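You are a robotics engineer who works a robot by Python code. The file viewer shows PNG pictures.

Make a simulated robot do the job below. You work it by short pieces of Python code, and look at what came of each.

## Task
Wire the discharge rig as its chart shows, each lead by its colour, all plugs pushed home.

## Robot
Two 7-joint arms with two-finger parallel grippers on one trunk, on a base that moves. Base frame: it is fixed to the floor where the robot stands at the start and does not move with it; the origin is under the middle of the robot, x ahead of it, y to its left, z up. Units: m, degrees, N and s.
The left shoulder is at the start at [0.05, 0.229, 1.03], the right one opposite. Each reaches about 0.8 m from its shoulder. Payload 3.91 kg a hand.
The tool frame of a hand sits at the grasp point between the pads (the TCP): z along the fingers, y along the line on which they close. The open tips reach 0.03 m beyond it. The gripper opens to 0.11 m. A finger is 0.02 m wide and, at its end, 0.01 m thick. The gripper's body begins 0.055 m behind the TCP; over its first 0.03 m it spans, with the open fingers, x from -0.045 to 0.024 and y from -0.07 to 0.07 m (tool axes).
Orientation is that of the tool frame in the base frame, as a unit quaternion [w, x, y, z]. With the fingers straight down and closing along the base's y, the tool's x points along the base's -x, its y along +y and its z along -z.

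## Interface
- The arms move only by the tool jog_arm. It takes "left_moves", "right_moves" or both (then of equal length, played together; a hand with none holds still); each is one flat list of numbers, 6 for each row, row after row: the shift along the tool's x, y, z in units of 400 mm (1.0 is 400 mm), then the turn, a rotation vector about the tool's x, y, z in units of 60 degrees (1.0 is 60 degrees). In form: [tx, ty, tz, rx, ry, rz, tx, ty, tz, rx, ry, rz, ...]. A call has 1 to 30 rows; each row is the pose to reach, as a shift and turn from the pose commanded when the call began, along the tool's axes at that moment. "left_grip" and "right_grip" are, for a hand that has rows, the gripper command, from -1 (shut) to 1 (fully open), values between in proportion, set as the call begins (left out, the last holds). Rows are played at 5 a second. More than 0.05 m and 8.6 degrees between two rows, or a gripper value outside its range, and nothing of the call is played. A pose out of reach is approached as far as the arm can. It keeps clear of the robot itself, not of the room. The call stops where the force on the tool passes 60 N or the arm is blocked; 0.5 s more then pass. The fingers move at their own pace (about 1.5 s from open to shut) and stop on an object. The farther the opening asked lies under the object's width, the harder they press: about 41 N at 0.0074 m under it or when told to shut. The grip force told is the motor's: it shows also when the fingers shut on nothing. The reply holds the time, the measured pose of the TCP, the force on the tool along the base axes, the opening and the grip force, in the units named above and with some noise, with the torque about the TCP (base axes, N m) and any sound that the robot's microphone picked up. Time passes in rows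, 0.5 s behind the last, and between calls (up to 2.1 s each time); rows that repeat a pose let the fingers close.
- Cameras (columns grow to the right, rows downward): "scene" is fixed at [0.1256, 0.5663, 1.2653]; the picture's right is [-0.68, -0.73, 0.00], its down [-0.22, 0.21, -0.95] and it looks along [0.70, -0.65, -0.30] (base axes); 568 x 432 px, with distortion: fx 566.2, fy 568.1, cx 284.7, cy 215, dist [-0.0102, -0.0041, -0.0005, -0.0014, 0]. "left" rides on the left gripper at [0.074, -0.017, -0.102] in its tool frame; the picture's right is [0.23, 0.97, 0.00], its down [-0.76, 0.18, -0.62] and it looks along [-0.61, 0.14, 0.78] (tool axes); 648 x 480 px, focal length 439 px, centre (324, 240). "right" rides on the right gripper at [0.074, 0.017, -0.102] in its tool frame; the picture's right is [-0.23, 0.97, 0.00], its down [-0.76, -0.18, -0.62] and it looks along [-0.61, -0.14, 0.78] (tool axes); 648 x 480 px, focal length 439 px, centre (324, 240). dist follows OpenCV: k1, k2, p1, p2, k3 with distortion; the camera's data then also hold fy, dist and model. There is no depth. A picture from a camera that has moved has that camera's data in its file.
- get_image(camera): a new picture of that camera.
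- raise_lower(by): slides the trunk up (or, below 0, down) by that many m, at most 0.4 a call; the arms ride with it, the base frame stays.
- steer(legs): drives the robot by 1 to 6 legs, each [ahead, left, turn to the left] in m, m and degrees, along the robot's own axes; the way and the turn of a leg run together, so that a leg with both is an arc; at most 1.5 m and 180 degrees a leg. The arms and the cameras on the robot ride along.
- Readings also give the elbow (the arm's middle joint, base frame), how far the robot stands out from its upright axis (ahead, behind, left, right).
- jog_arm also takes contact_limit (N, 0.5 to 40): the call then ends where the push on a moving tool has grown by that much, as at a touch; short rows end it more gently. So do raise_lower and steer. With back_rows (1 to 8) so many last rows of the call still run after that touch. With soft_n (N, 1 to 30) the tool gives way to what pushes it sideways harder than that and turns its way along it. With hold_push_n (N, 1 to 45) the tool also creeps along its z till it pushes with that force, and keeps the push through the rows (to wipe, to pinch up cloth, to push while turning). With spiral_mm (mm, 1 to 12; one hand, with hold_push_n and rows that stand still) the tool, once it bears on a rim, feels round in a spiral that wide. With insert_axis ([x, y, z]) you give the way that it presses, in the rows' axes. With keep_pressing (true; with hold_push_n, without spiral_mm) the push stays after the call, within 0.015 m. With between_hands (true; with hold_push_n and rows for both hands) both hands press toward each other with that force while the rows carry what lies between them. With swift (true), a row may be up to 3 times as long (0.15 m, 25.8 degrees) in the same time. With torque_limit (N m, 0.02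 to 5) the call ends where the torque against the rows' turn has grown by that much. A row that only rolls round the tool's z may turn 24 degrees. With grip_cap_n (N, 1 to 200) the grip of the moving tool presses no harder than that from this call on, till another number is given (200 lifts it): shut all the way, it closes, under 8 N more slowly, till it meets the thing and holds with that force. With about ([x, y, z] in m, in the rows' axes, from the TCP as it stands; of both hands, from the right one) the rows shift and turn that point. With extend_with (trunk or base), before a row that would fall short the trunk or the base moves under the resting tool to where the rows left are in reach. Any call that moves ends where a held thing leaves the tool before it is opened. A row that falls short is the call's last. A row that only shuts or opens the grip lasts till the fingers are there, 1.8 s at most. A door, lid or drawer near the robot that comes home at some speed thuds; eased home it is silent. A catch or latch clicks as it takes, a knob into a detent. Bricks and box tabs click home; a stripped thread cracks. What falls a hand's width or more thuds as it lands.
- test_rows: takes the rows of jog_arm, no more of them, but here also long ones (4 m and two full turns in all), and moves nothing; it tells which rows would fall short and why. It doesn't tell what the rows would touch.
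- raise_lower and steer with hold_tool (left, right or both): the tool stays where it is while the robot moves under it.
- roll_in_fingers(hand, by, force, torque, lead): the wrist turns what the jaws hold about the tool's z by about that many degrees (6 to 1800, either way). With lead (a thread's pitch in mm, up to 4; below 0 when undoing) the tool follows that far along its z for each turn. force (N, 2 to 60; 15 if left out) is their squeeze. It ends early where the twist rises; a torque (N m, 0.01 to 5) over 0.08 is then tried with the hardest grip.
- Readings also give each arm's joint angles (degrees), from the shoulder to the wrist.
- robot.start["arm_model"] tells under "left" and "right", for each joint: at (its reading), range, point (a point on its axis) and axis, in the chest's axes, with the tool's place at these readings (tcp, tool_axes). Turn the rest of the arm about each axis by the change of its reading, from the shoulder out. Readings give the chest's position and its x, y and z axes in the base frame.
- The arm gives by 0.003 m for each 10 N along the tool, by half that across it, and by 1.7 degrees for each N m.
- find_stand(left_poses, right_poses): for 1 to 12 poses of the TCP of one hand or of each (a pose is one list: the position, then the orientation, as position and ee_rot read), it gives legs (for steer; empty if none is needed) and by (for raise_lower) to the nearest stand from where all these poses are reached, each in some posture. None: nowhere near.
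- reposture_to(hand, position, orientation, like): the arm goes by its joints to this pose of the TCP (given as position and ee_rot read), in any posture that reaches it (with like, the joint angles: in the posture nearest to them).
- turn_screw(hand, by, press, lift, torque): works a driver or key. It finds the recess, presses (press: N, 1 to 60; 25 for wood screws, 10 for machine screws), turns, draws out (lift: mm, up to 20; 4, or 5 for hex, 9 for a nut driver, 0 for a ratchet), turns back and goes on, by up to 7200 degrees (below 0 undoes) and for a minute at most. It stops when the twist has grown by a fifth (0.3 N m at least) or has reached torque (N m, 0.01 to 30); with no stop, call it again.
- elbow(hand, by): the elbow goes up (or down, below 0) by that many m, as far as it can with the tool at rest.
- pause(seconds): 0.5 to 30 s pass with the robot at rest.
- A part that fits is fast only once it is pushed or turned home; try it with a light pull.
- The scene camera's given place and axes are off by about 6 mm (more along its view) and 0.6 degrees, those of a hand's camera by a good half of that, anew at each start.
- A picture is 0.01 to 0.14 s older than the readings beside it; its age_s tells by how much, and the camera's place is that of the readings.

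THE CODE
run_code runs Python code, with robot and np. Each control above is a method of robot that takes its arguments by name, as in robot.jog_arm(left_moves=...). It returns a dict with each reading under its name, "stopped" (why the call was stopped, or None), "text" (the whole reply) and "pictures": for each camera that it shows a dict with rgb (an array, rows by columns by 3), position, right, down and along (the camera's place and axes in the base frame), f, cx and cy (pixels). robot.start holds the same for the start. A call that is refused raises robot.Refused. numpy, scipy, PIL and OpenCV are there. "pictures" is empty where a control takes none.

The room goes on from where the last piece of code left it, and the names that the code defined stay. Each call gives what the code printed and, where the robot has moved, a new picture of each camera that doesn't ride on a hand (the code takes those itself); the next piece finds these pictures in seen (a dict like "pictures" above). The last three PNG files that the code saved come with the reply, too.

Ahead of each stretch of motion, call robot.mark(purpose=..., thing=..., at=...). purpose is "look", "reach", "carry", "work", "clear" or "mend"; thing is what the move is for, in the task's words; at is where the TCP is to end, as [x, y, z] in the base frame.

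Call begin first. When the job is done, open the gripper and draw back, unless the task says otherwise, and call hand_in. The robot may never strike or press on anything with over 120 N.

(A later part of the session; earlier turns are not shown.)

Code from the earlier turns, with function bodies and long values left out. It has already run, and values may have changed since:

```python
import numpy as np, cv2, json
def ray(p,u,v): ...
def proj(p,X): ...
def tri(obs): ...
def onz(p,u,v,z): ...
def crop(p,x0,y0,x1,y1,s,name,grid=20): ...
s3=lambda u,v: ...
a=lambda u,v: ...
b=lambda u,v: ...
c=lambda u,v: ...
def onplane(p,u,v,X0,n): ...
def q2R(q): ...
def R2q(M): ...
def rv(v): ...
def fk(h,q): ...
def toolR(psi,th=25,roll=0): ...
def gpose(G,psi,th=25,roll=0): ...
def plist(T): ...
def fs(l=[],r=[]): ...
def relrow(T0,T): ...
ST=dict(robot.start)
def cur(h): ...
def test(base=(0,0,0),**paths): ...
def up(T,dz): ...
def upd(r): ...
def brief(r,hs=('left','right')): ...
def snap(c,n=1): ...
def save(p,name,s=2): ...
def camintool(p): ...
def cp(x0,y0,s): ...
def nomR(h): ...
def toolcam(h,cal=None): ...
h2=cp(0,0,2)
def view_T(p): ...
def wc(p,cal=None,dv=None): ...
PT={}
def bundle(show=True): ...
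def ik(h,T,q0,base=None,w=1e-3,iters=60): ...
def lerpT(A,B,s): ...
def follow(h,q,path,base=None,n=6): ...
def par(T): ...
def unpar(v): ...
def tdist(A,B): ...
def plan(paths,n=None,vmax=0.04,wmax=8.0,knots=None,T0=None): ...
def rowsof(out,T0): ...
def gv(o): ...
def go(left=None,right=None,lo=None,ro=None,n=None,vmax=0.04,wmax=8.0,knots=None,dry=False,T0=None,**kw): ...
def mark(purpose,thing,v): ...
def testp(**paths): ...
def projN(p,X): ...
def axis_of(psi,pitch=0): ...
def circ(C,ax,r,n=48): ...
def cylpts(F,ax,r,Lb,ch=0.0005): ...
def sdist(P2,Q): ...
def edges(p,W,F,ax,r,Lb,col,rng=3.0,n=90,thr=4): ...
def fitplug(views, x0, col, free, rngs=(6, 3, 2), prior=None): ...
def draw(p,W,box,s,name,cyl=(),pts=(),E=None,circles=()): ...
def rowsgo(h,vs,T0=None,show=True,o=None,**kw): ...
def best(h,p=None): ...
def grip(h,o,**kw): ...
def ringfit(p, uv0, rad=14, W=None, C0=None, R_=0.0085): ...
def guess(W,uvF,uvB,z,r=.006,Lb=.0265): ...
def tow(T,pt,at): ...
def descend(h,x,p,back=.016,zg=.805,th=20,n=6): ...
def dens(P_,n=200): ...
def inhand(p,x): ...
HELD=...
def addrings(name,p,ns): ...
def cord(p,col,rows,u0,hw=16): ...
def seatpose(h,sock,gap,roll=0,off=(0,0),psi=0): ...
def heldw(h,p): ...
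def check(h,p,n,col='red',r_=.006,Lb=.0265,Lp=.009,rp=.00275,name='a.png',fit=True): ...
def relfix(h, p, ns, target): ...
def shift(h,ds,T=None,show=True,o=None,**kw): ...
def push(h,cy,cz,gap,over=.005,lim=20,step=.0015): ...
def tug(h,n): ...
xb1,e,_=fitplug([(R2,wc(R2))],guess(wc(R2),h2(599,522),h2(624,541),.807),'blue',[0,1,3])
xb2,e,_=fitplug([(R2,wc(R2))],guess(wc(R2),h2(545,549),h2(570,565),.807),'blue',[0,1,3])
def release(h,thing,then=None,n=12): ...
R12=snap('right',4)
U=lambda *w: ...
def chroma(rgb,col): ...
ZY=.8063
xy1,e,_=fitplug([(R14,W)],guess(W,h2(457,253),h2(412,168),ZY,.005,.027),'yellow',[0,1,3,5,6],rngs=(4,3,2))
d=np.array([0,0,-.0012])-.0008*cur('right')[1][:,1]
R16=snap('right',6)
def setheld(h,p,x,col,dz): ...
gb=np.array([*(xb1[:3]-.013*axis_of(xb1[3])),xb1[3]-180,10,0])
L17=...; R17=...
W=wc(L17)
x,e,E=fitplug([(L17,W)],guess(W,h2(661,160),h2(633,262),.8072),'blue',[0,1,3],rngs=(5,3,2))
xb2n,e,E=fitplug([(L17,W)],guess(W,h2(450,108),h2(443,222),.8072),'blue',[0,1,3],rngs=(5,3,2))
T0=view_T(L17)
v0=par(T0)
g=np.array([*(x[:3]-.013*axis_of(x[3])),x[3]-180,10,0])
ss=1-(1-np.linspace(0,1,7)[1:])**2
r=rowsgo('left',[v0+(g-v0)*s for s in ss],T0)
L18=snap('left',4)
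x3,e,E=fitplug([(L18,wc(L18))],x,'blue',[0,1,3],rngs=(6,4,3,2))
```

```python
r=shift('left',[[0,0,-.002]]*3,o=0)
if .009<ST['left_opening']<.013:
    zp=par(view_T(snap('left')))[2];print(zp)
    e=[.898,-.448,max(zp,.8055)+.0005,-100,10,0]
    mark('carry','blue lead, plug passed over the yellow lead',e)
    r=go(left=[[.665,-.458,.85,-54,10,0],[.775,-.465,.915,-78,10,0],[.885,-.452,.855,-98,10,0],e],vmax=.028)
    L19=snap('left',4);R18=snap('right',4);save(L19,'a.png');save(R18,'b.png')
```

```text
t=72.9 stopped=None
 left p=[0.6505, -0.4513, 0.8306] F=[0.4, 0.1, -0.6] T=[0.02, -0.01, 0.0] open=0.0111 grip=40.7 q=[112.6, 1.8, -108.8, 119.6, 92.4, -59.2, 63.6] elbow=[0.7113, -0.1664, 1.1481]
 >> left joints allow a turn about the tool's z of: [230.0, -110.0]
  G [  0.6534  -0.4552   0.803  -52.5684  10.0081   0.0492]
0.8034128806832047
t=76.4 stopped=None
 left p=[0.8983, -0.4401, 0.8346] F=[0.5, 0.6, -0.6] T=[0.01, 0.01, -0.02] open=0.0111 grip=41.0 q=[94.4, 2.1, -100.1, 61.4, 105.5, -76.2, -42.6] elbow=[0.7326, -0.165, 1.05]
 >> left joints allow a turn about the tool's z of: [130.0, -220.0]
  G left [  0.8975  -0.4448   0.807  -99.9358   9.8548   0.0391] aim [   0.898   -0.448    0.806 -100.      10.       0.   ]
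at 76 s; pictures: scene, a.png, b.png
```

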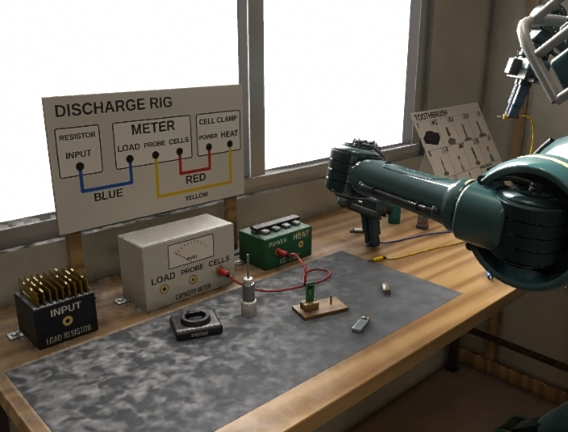

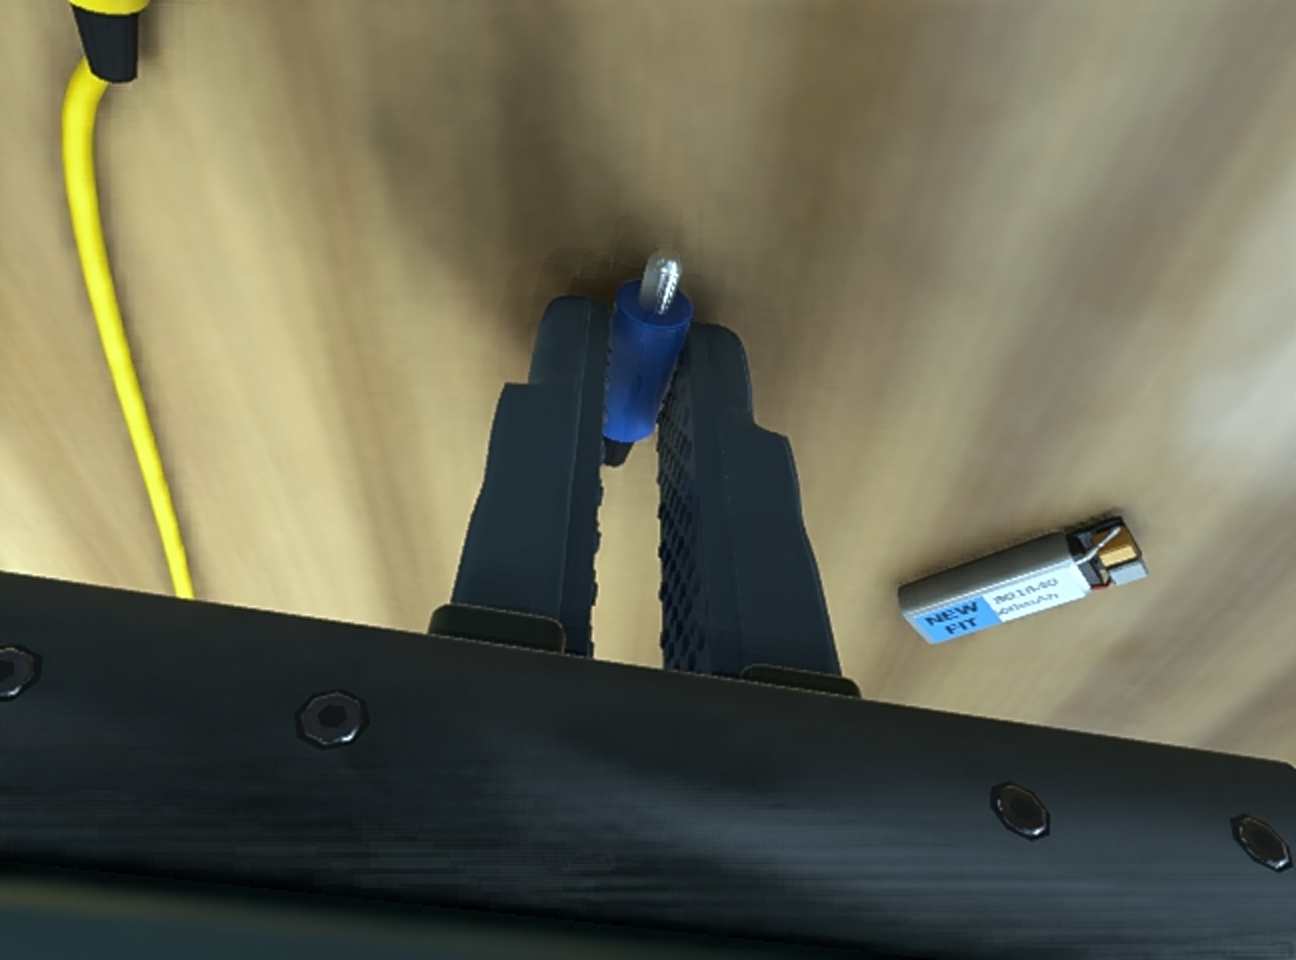

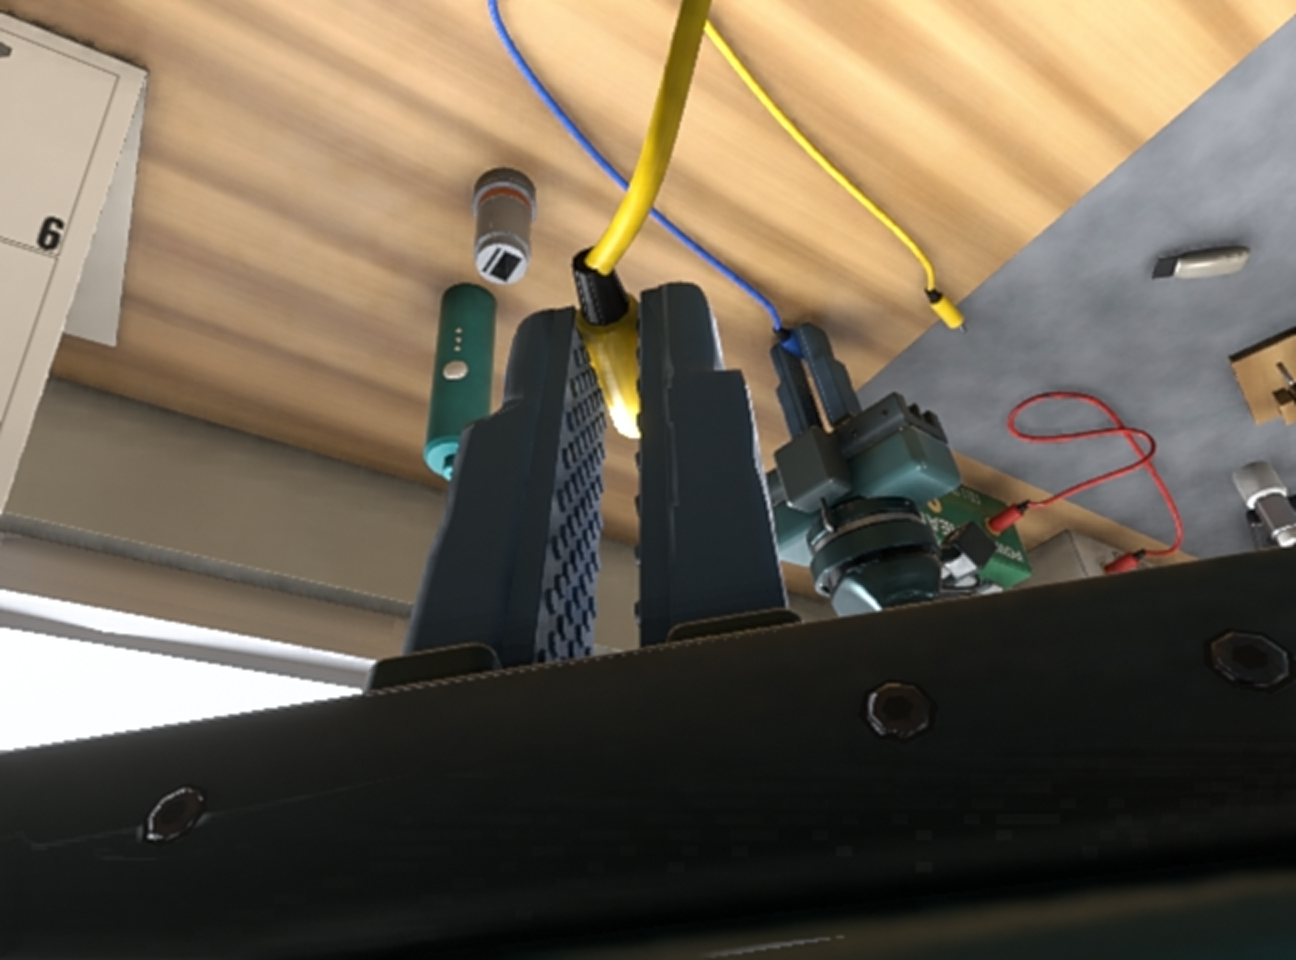

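```python
T0=cur('left');v=par(T0)
gy=np.array([*(xy1[:3]-.0165*axis_of(xy1[3])),xy1[3],20,0]);gy[2]=.805
mark('clear','blue lead, plug set down',v+[0,0,.03,0,0,0])
r=rowsgo('left',[v+[0,0,-.002,0,0,0]]*3+[v+[0,0,.006,0,0,0],v+[0,0,.02,0,0,0],v+[-.003,0,.035,0,0,0]],T0,o=.030)
mark('reach','yellow lead, second plug',gy)
r=go(left=[[.85,-.41,.885,-20,16,0],gy+[0,0,.05,0,0,0]],wmax=8.3)
if r:
    L20=snap('left',6);R19=snap('right',4);save(L20,'a.png');save(R19,'b.png')
```

```text
t=78.0 stopped=None
 left p=[0.897, -0.4416, 0.8719] F=[0.0, 0.4, -0.3] T=[0.01, -0.02, 0.01] open=0.03 grip=0.1 q=[97.3, 2.4, -97.5, 62.0, 106.4, -79.8, -41.8] elbow=[0.731, -0.1648, 1.0695]
 >> left joints allow a turn about the tool's z of: [130.0, -220.0]
  G [   0.8962   -0.4463    0.8443 -100.0233    9.8612    0.0315] aim [  0.8945  -0.4448   0.842  -99.9358   9.8548   0.0391]
t=83.4 stopped=None
 left p=[0.8245, -0.3932, 0.8788] F=[0.4, 0.0, 0.7] T=[-0.01, 0.05, 0.0] open=0.03 grip=0.1 q=[116.9, -4.1, -119.0, 81.2, 112.8, -84.3, 149.1] elbow=[0.7024, -0.1968, 1.1618]
 >> left joints allow a turn about the tool's z of: [320.0, -30.0]
  G left [ 0.8271 -0.384   0.8525 75.0099 20.0815  0.318 ] aim [ 0.8298 -0.3841  0.855  74.7911 20.      0.    ]
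at 83 s; pictures: scene, a.png, b.png
```

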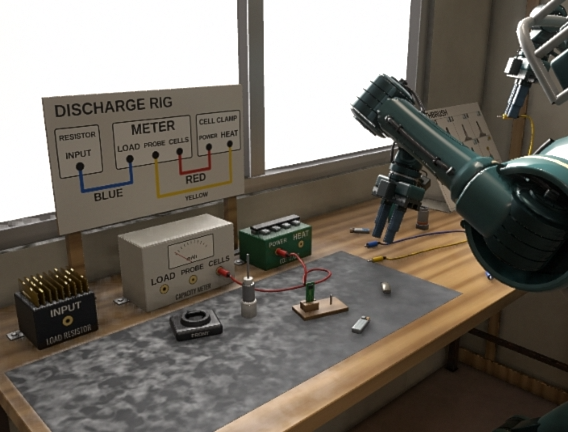

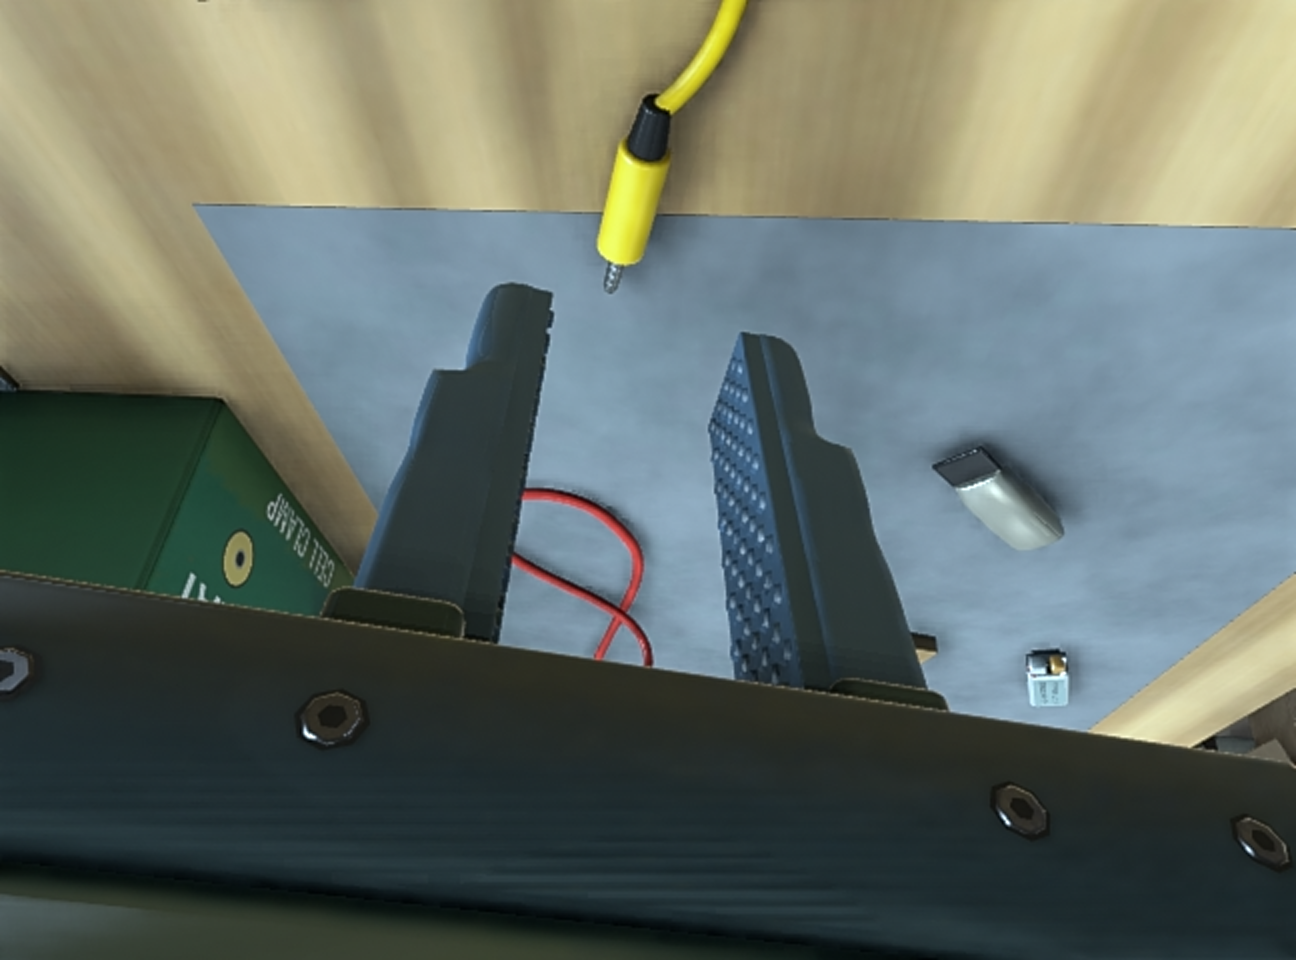

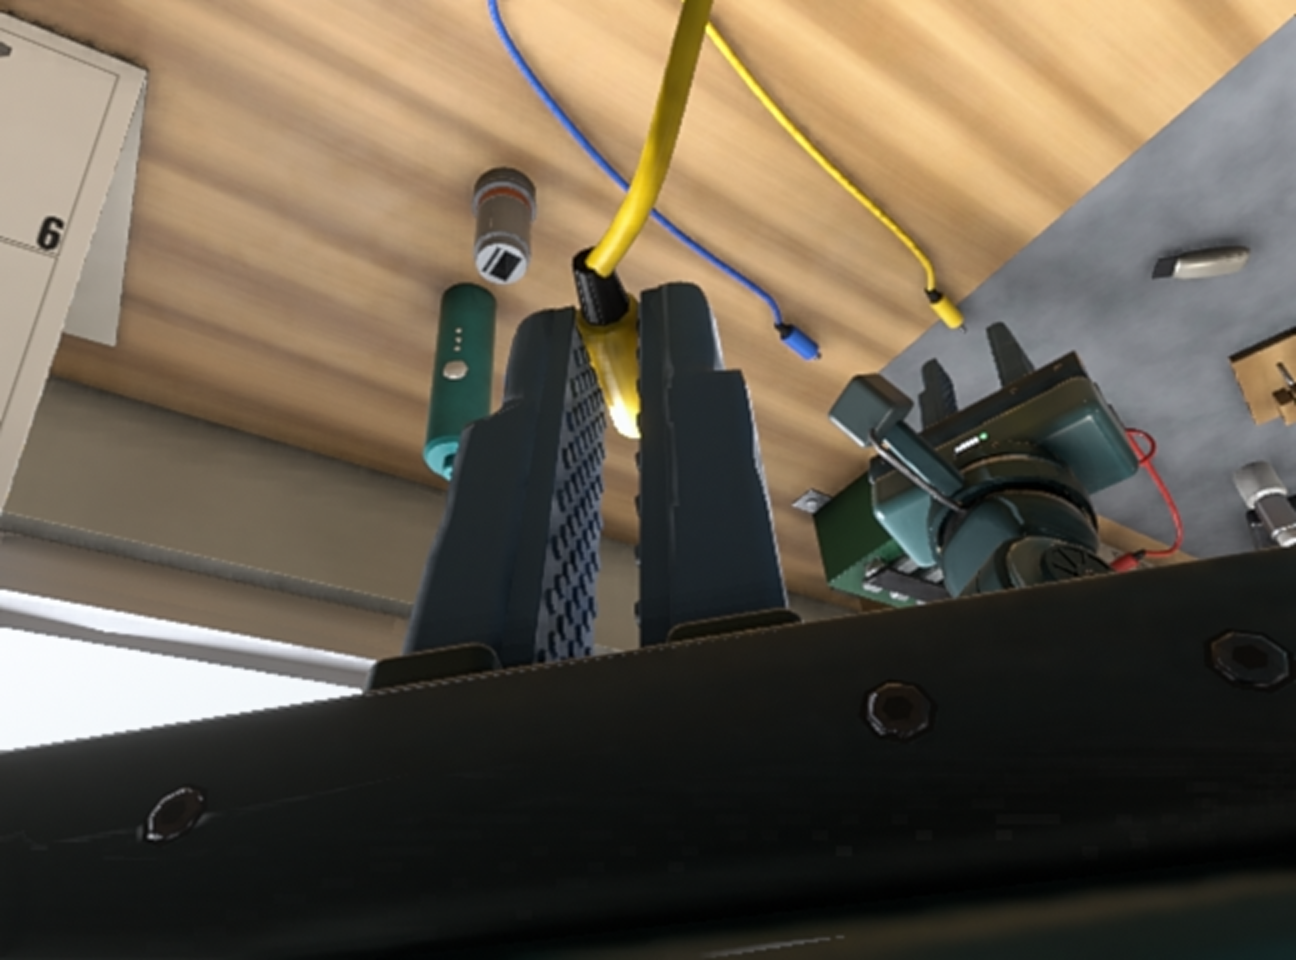

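```python
W=wc(L20)
x,e,E=fitplug([(L20,W)],guess(W,h2(620,248),h2(645,155),ZY,.0051,.0265),'yellow',[0,1,3],rngs=(5,3,2));print(x,e,xy1)
x2,e,E=fitplug([(L20,W)],x,'yellow',[0,1,2,3],rngs=(3,2));print('by size',x2,e)
print('mat corner',onz(W,*h2(194,205),.8012),PT['matc2'])
r=descend('left',x,L20,back=.0165,zg=.8042,th=20,n=7)
L21=snap('left',6);W=wc(L21);print(par(view_T(L21)))
x3,e,E=fitplug([(L21,W)],x,'yellow',[0,1,3],rngs=(6,4,3,2));print(x3,e,inhand(L21,x3))
x4,e,E=fitplug([(L21,W)],x3,'yellow',[0,1,2,3],rngs=(3,2));print('by size',x4,e,inhand(L21,x4))
draw(L21,W,(200,90,440,280),5,'a.png',cyl=[(x3[:3],axis_of(x3[3]),x3[5],x3[6]),(x3[:3]+.014*axis_of(x3[3]),axis_of(x3[3]),.00175,.014)])
```

```text
[ 0.836  -0.3663  0.8063 75.0513  0.      0.0051  0.0265] 0.17404584154144231 [ 0.8341 -0.3681  0.8063 74.7911  0.      0.0051  0.0263]
by size [ 0.8364 -0.3645  0.8044 75.1466  0.      0.0051  0.0265] 0.12078393370026674
mat corner [ 0.9315 -0.3715  0.8012] [ 0.9325 -0.3732  0.8007]
from [ 0.8276 -0.3841  0.8523 74.9847 20.1022  0.2247] to [ 0.8318 -0.3823  0.8042 75.0513 20.      0.    ]
t=85.1 stopped=None
 left p=[0.8295, -0.3931, 0.8326] F=[0.4, 0.0, 1.6] T=[-0.01, 0.02, 0.0] open=0.03 grip=0.0 q=[111.5, -4.9, -121.6, 80.3, 109.2, -80.5, 150.4] elbow=[0.7136, -0.1954, 1.1339]
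 >> left joints allow a turn about the tool's z of: [320.0, -20.0]
  G [ 0.832  -0.384   0.8062 74.9745 19.639   0.1207] aim [ 0.8318 -0.3823  0.8042 75.0513 20.      0.    ]
[ 0.8319 -0.3834  0.8058 74.9374 19.7285  0.0939]
[ 0.836  -0.3658  0.8063 74.975   0.      0.0051  0.0265] 0.12843244644648166 (array([-0.0172,  0.0006,  0.0336]), array([-0.9413,  0.0007,  0.3376]))
by size [ 0.836  -0.3658  0.8063 75.0053  0.      0.0051  0.0265] 0.12578349690346613 (array([-0.0172,  0.0006,  0.0336]), array([-0.9413,  0.0012,  0.3376]))
at 85 s; pictures: scene, a.png
```

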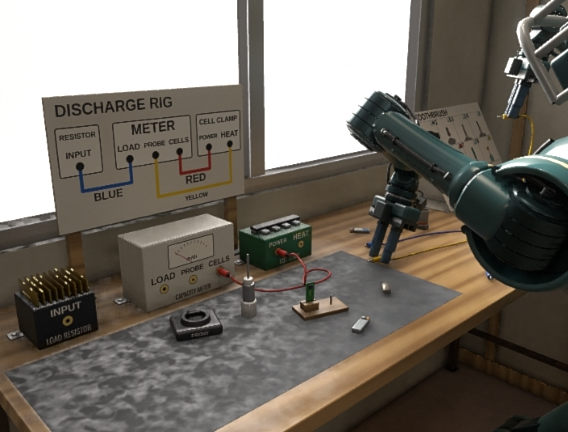

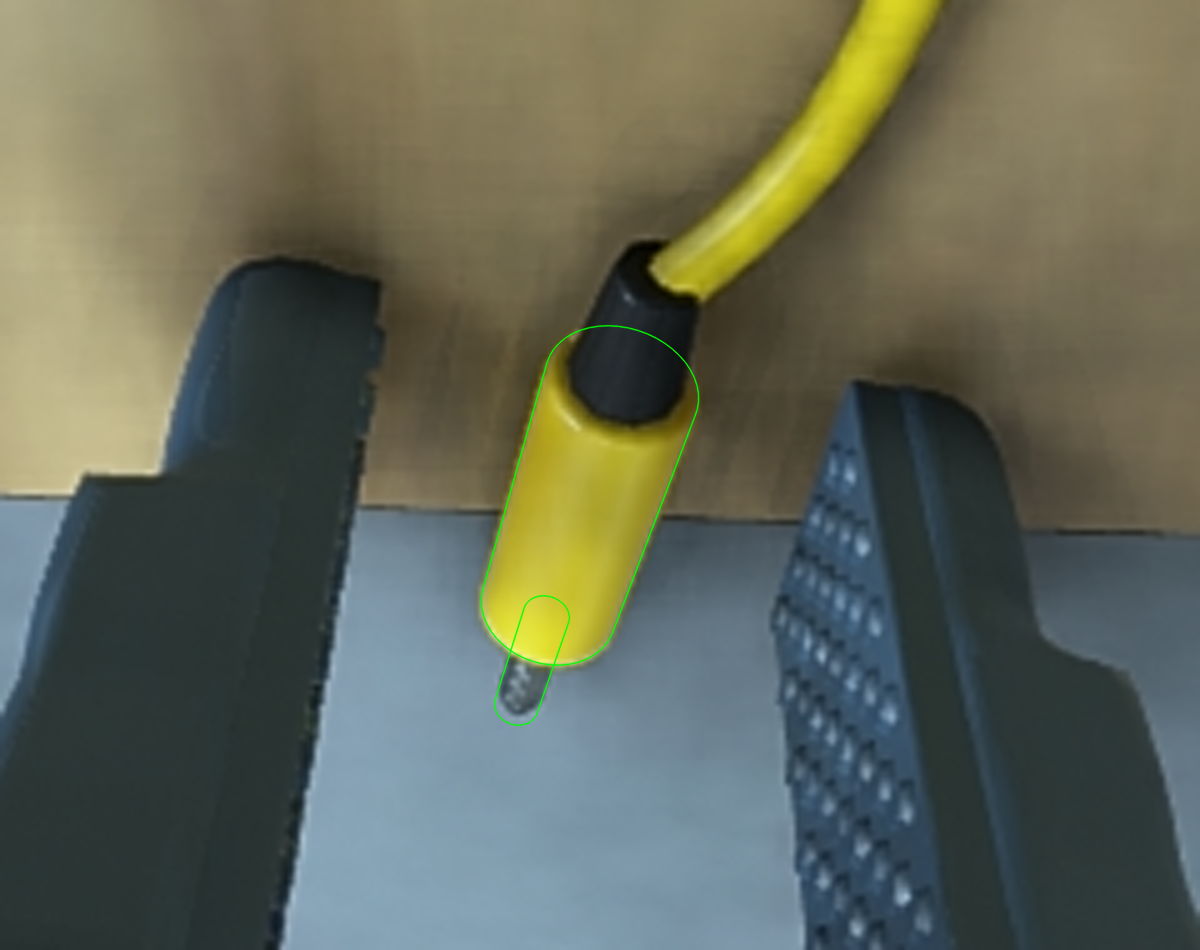

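```python
r=shift('left',[np.array([0,0,-.0003])+.0005*cur('left')[1][:,1]]*3,o=0)
L22=snap('left',6)
x,E=setheld('left',L22,x3,'yellow',.0010)
draw(L22,wc(L22),(240,110,400,260),6,'a.png',cyl=[(x[:3],axis_of(x[3]),x[5],x[6]),(x[:3]+.014*axis_of(x[3]),axis_of(x[3]),.00175,.014)],E=E[0])
S13=snap('scene',6);crop(S13,200,220,360,330,7,'b.png')
# red loop heights, for laying the yellow cord over it
print(tri([(wc(R17),*h2(1153,443)),(wc(R12),*h2(530,112))]),tri([(wc(R17),*h2(1010,420)),(wc(R12),*h2(390,245))]))
W=wc(R12);print([onz(W,*h2(*u),.803).round(3).tolist() for u in[(325,190),(450,122),(600,120),(750,130),(850,165)]])
```

```text
t=86.2 stopped=None
 left p=[0.83, -0.3933, 0.8326] F=[0.1, 0.1, 2.7] T=[-0.01, -0.05, -0.02] open=0.0089 grip=41.1 q=[111.4, -5.1, -121.6, 79.9, 109.2, -80.8, 150.2] elbow=[0.7161, -0.202, 1.1355]
 >> left joints allow a turn about the tool's z of: [320.0, -20.0]
  G [ 0.8325 -0.3841  0.8063 74.9041 19.8779 -0.0054]
[ 0.8365 -0.367   0.8071 75.4941  0.      0.0051  0.0265] 0.16499859545950812 [-0.0166  0.0001  0.033 ] [-0.9401  0.0093  0.3408]
(array([ 0.8367, -0.1593,  0.8235]), [2.6, 2.6]) (array([ 0.8916, -0.2432,  0.7997]), [2.3, 2.3])
[[0.858, -0.253, 0.803], [0.843, -0.194, 0.803], [0.858, -0.139, 0.803], [0.878, -0.084, 0.803], [0.906, -0.046, 0.803]]
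at 86 s; pictures: scene, a.png, b.png
```

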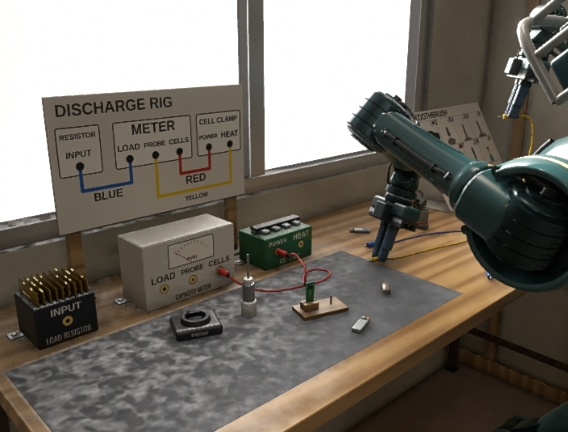

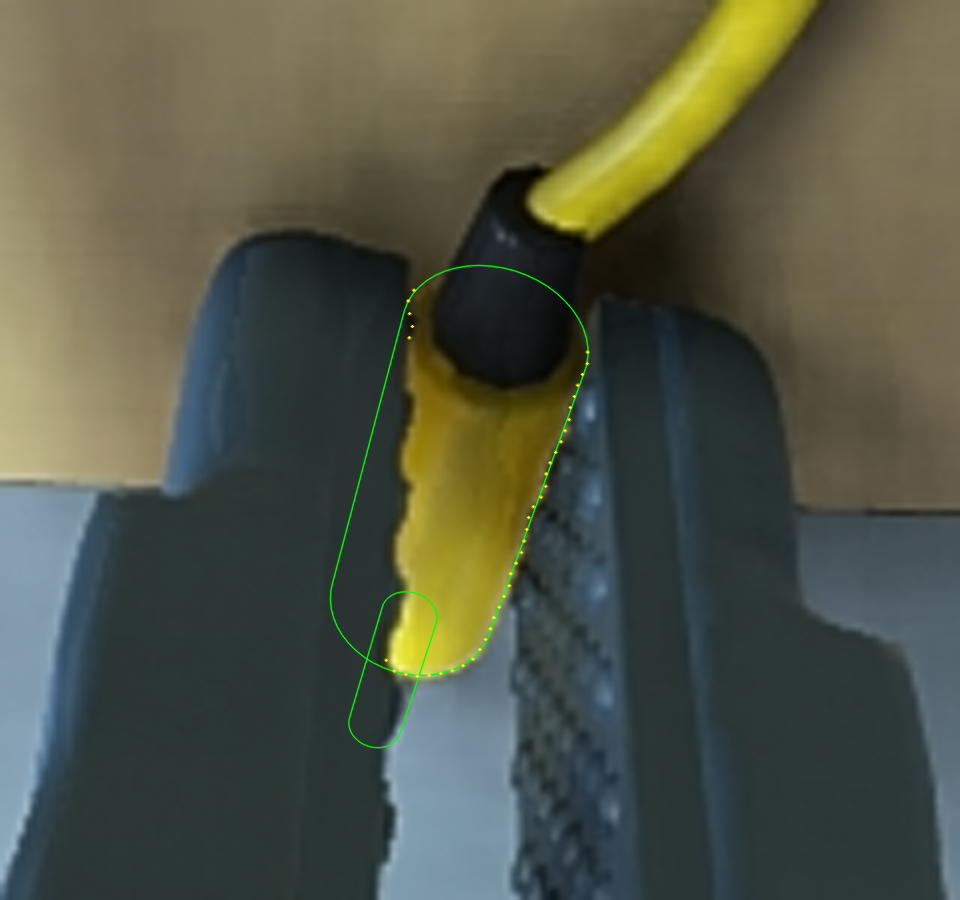

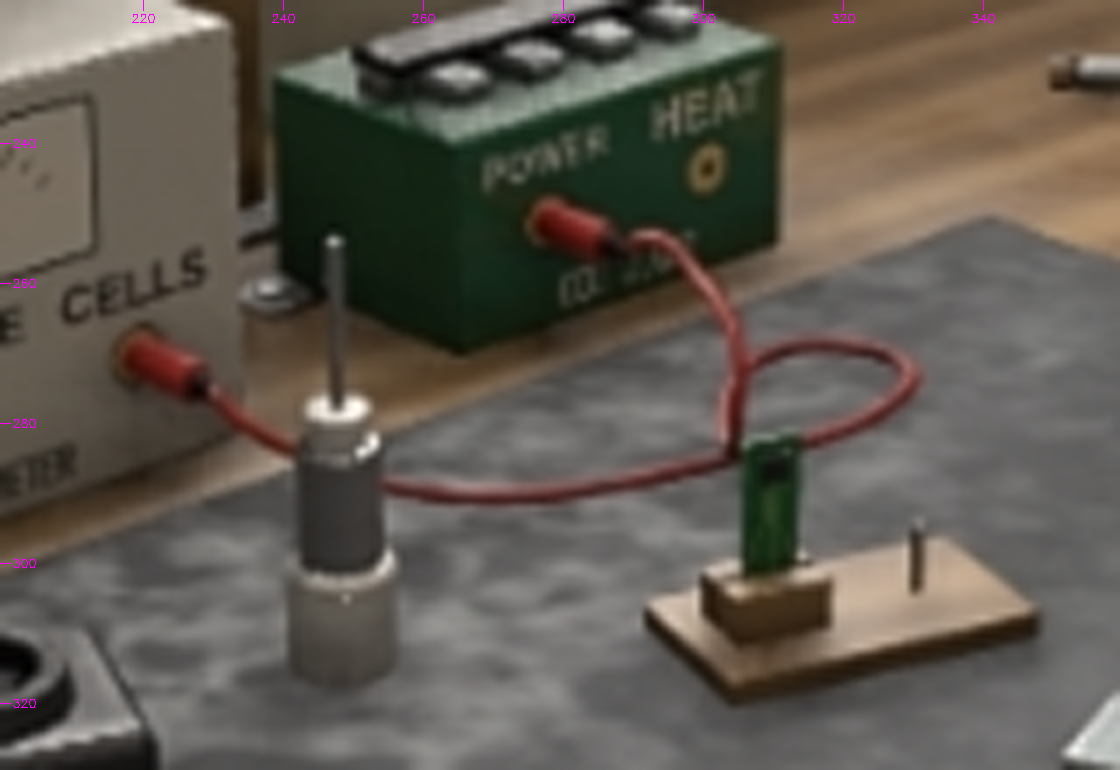

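```python
gP=seatpose('left',PT['PROBE'],.020,roll=15);print(gP)
mark('carry','yellow lead, plug to the meter PROBE socket',gP)
r=go(left=[[.833,-.378,.885,74,20,0],[.865,-.27,1.04,55,20,0],[.91,-.13,1.03,32,20,5],[.921,-.025,.885,8,20,13]],
     right=[[.725,-.70,1.105,42,15,0],[.77,-.68,1.12,25,15,0],[.85,-.65,1.11,5,15,0],[.89,-.62,1.04,-10,15,0]],knots={'left':[.15,.45,.7,1],'right':[.15,.45,.7,1]},n=26)
if r:
    L23=snap('left',6);R20=snap('right',4);save(L23,'a.png');S14=snap('scene',6);crop(S14,150,180,440,340,5,'b.png');save(R20,'c.png',1)
```

```text
[ 0.9227  0.0164  0.8355 -0.     19.9294 15.    ]
t=92.0 stopped=None
 left p=[0.9087, -0.0182, 0.9068] F=[-0.5, 0.0, -0.3] T=[0.0, 0.01, 0.03] open=0.0089 grip=40.9 q=[114.2, 65.5, -113.4, 92.1, 99.2, -64.9, 35.2] elbow=[0.5589, 0.1168, 1.0842]
 right p=[0.8833, -0.6184, 1.0673] F=[-0.3, 0.2, -0.4] T=[-0.01, 0.01, -0.02] open=0.0091 grip=40.9 q=[121.1, 42.4, -94.9, 88.0, 99.8, -98.3, 54.8] elbow=[0.6299, -0.8075, 1.1564]
 >> left joints allow a turn about the tool's z of: [200.0, -140.0]
 >> right joints allow a turn about the tool's z of: [120.0, -220.0]
  G left [ 0.9189 -0.0227  0.8811  8.2937 19.7537 12.8934] aim [ 0.921 -0.025  0.885  8.    20.    13.   ]
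  G right [ 0.8905 -0.6197  1.0403 -9.9671 15.2398  0.0564] aim [  0.89  -0.62   1.04 -10.    15.     0.  ]
at 92 s; pictures: scene, a.png, b.png, c.png
```

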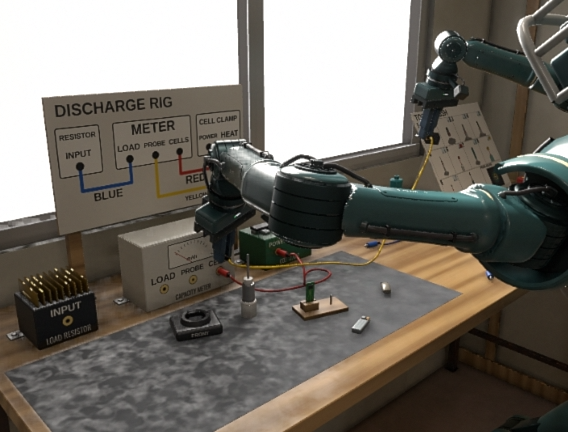

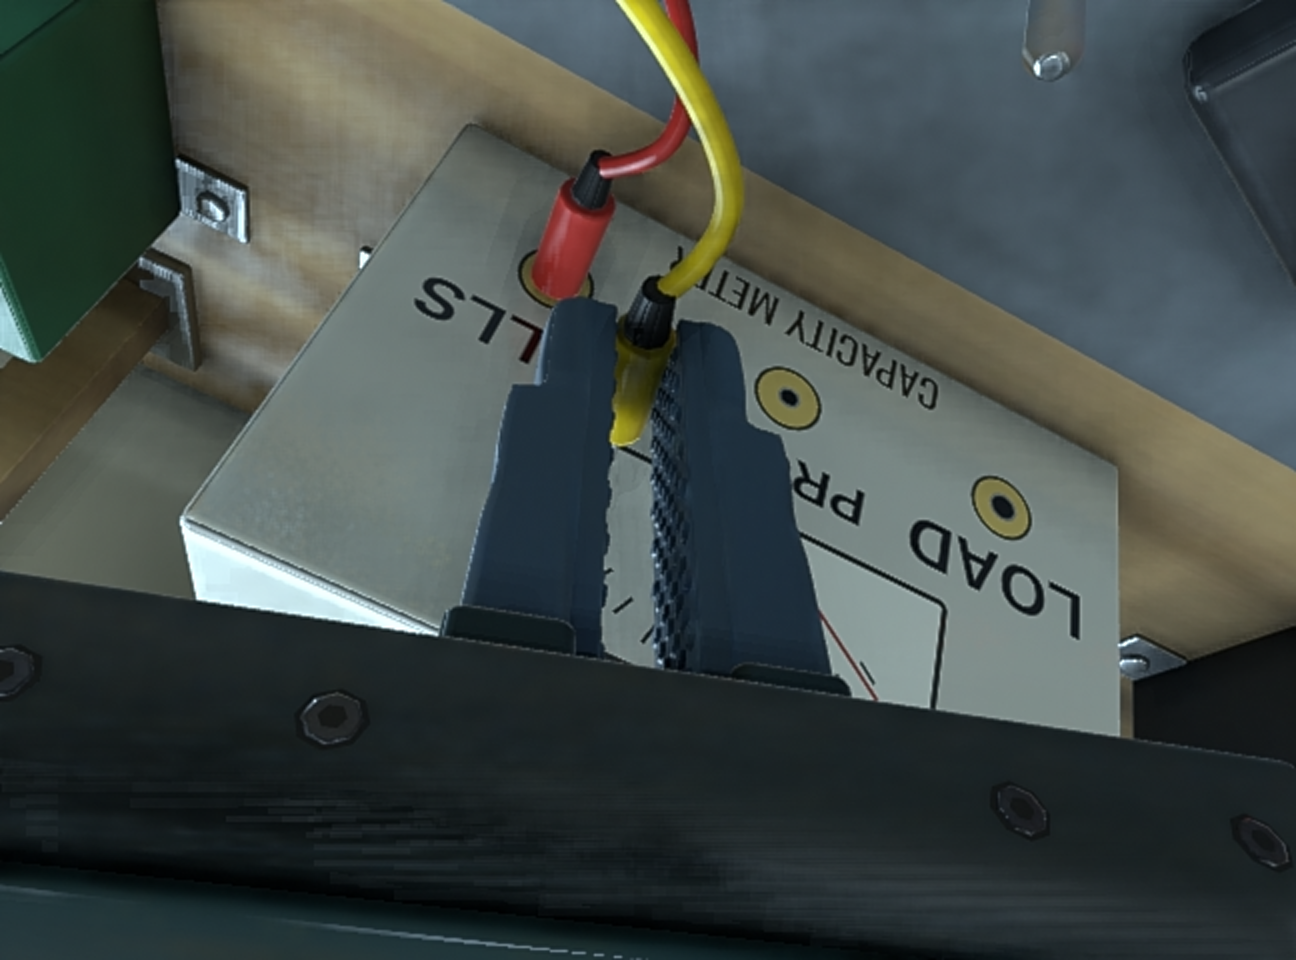

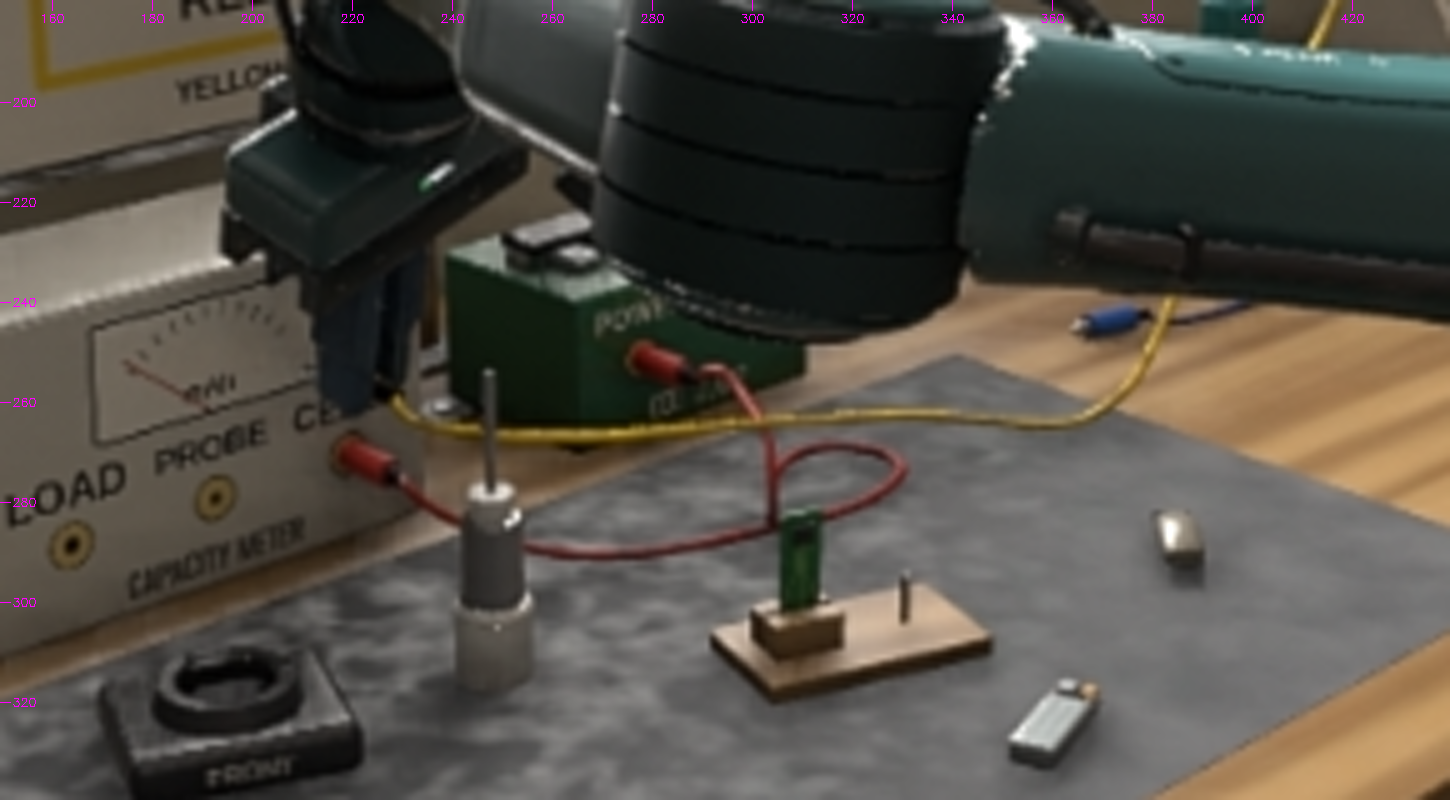

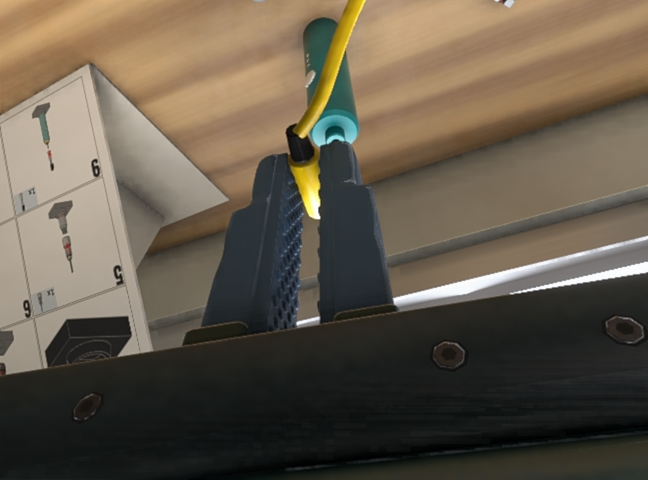

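```python
k=cp(150,180,5);WS=wc(S14);WL=wc(L23)
cs=dens([k(*u) for u in[(385,392),(405,412),(430,427),(480,434),(560,437),(650,431),(750,423),(900,414),(1000,421),(1070,420)]],400)
for u in [(700,262),(728,215),(724,165),(700,110),(665,50),(635,3)]:
    o=[tri([(WL,*h2(*u)),(WS,*q)]) for q in cs];i=int(np.argmin([e[0]+(1000 if not .80<X[2]<.90 else 0) for X,e in o]));print(u,i,o[i])
print('touchdown',onz(WS,*k(1050,421),.803),'over red',onz(WS,*k(765,422),.83))
print('shaft px',proj(WL,PT['shaft']),h2(1053,64))
relfix('left',L23,['PROBE','LOAD'],'')
```

```text
(700, 262) 14 (array([ 0.8941, -0.0219,  0.8805]), [0.0, 0.0])
(728, 215) 24 (array([ 0.8856, -0.0218,  0.8788]), [0.0, 0.0])
(724, 165) 35 (array([ 0.8805, -0.0255,  0.8764]), [0.0, 0.0])
(700, 110) 47 (array([ 0.8762, -0.0316,  0.8746]), [0.0, 0.0])
(665, 50) 60 (array([ 0.8722, -0.039 ,  0.8728]), [0.0, 0.0])
(635, 3) 70 (array([ 0.8693, -0.0448,  0.8717]), [0.1, 0.1])
touchdown [ 0.8462 -0.3367  0.803 ] over red [ 0.883  -0.1984  0.83  ]
shaft px [512.939   34.2181] (526.25, 31.75)
PROBE [ 0.    1.78 -0.74] r 8.29 60
LOAD [ 0.    1.98 -0.76] r 8.24 60
at 92 s; pictures: none, as the robot has not moved
```

```python
r=go(left=[[.922,.006,.862,2,20,15],gP+[0,.0008,-.0005,0,0,0]],vmax=.012,T0={'left':view_T(L23)})
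L24=snap('left',8)
YK=dict(col='yellow',r_=.0051,Lb=.0265,Lp=.014,rp=.00175)
check('left',L24,'PROBE',**YK);relfix('left',L24,['PROBE','LOAD'],'');save(L24,'b.png');S15=snap('scene',6);crop(S15,150,180,440,340,5,'c.png')
```

```text
t=94.1 stopped=None
 left p=[0.9118, 0.0232, 0.8634] F=[-0.2, 0.5, -0.1] T=[-0.02, 0.0, -0.01] open=0.0089 grip=40.7 q=[107.7, 67.8, -114.0, 83.5, 107.7, -60.3, 13.4] elbow=[0.5483, 0.1233, 1.0697]
 >> left joints allow a turn about the tool's z of: [180.0, -160.0]
  G left [ 0.9214  0.0163  0.838  -0.2367 20.1345 15.1333] aim [ 0.9227  0.0172  0.835   0.     19.9294 15.    ]
plug front [0.9391 0.0168 0.8382] axis [ 1.     -0.0019  0.003 ] socket [0.96   0.0167 0.8364]
ring [0.96   0.0164 0.8365] (np.float64(0.008355160890164783), 20, 0.12429644926183414)
miss y,z mm [-0.45 -1.73] gap 20.9
PROBE [ 0.   -0.39  0.11] r 8.36 20
LOAD [ 0.   -0.1   0.24] r 8.26 60
at 94 s; pictures: scene, a.png, b.png, c.png
```

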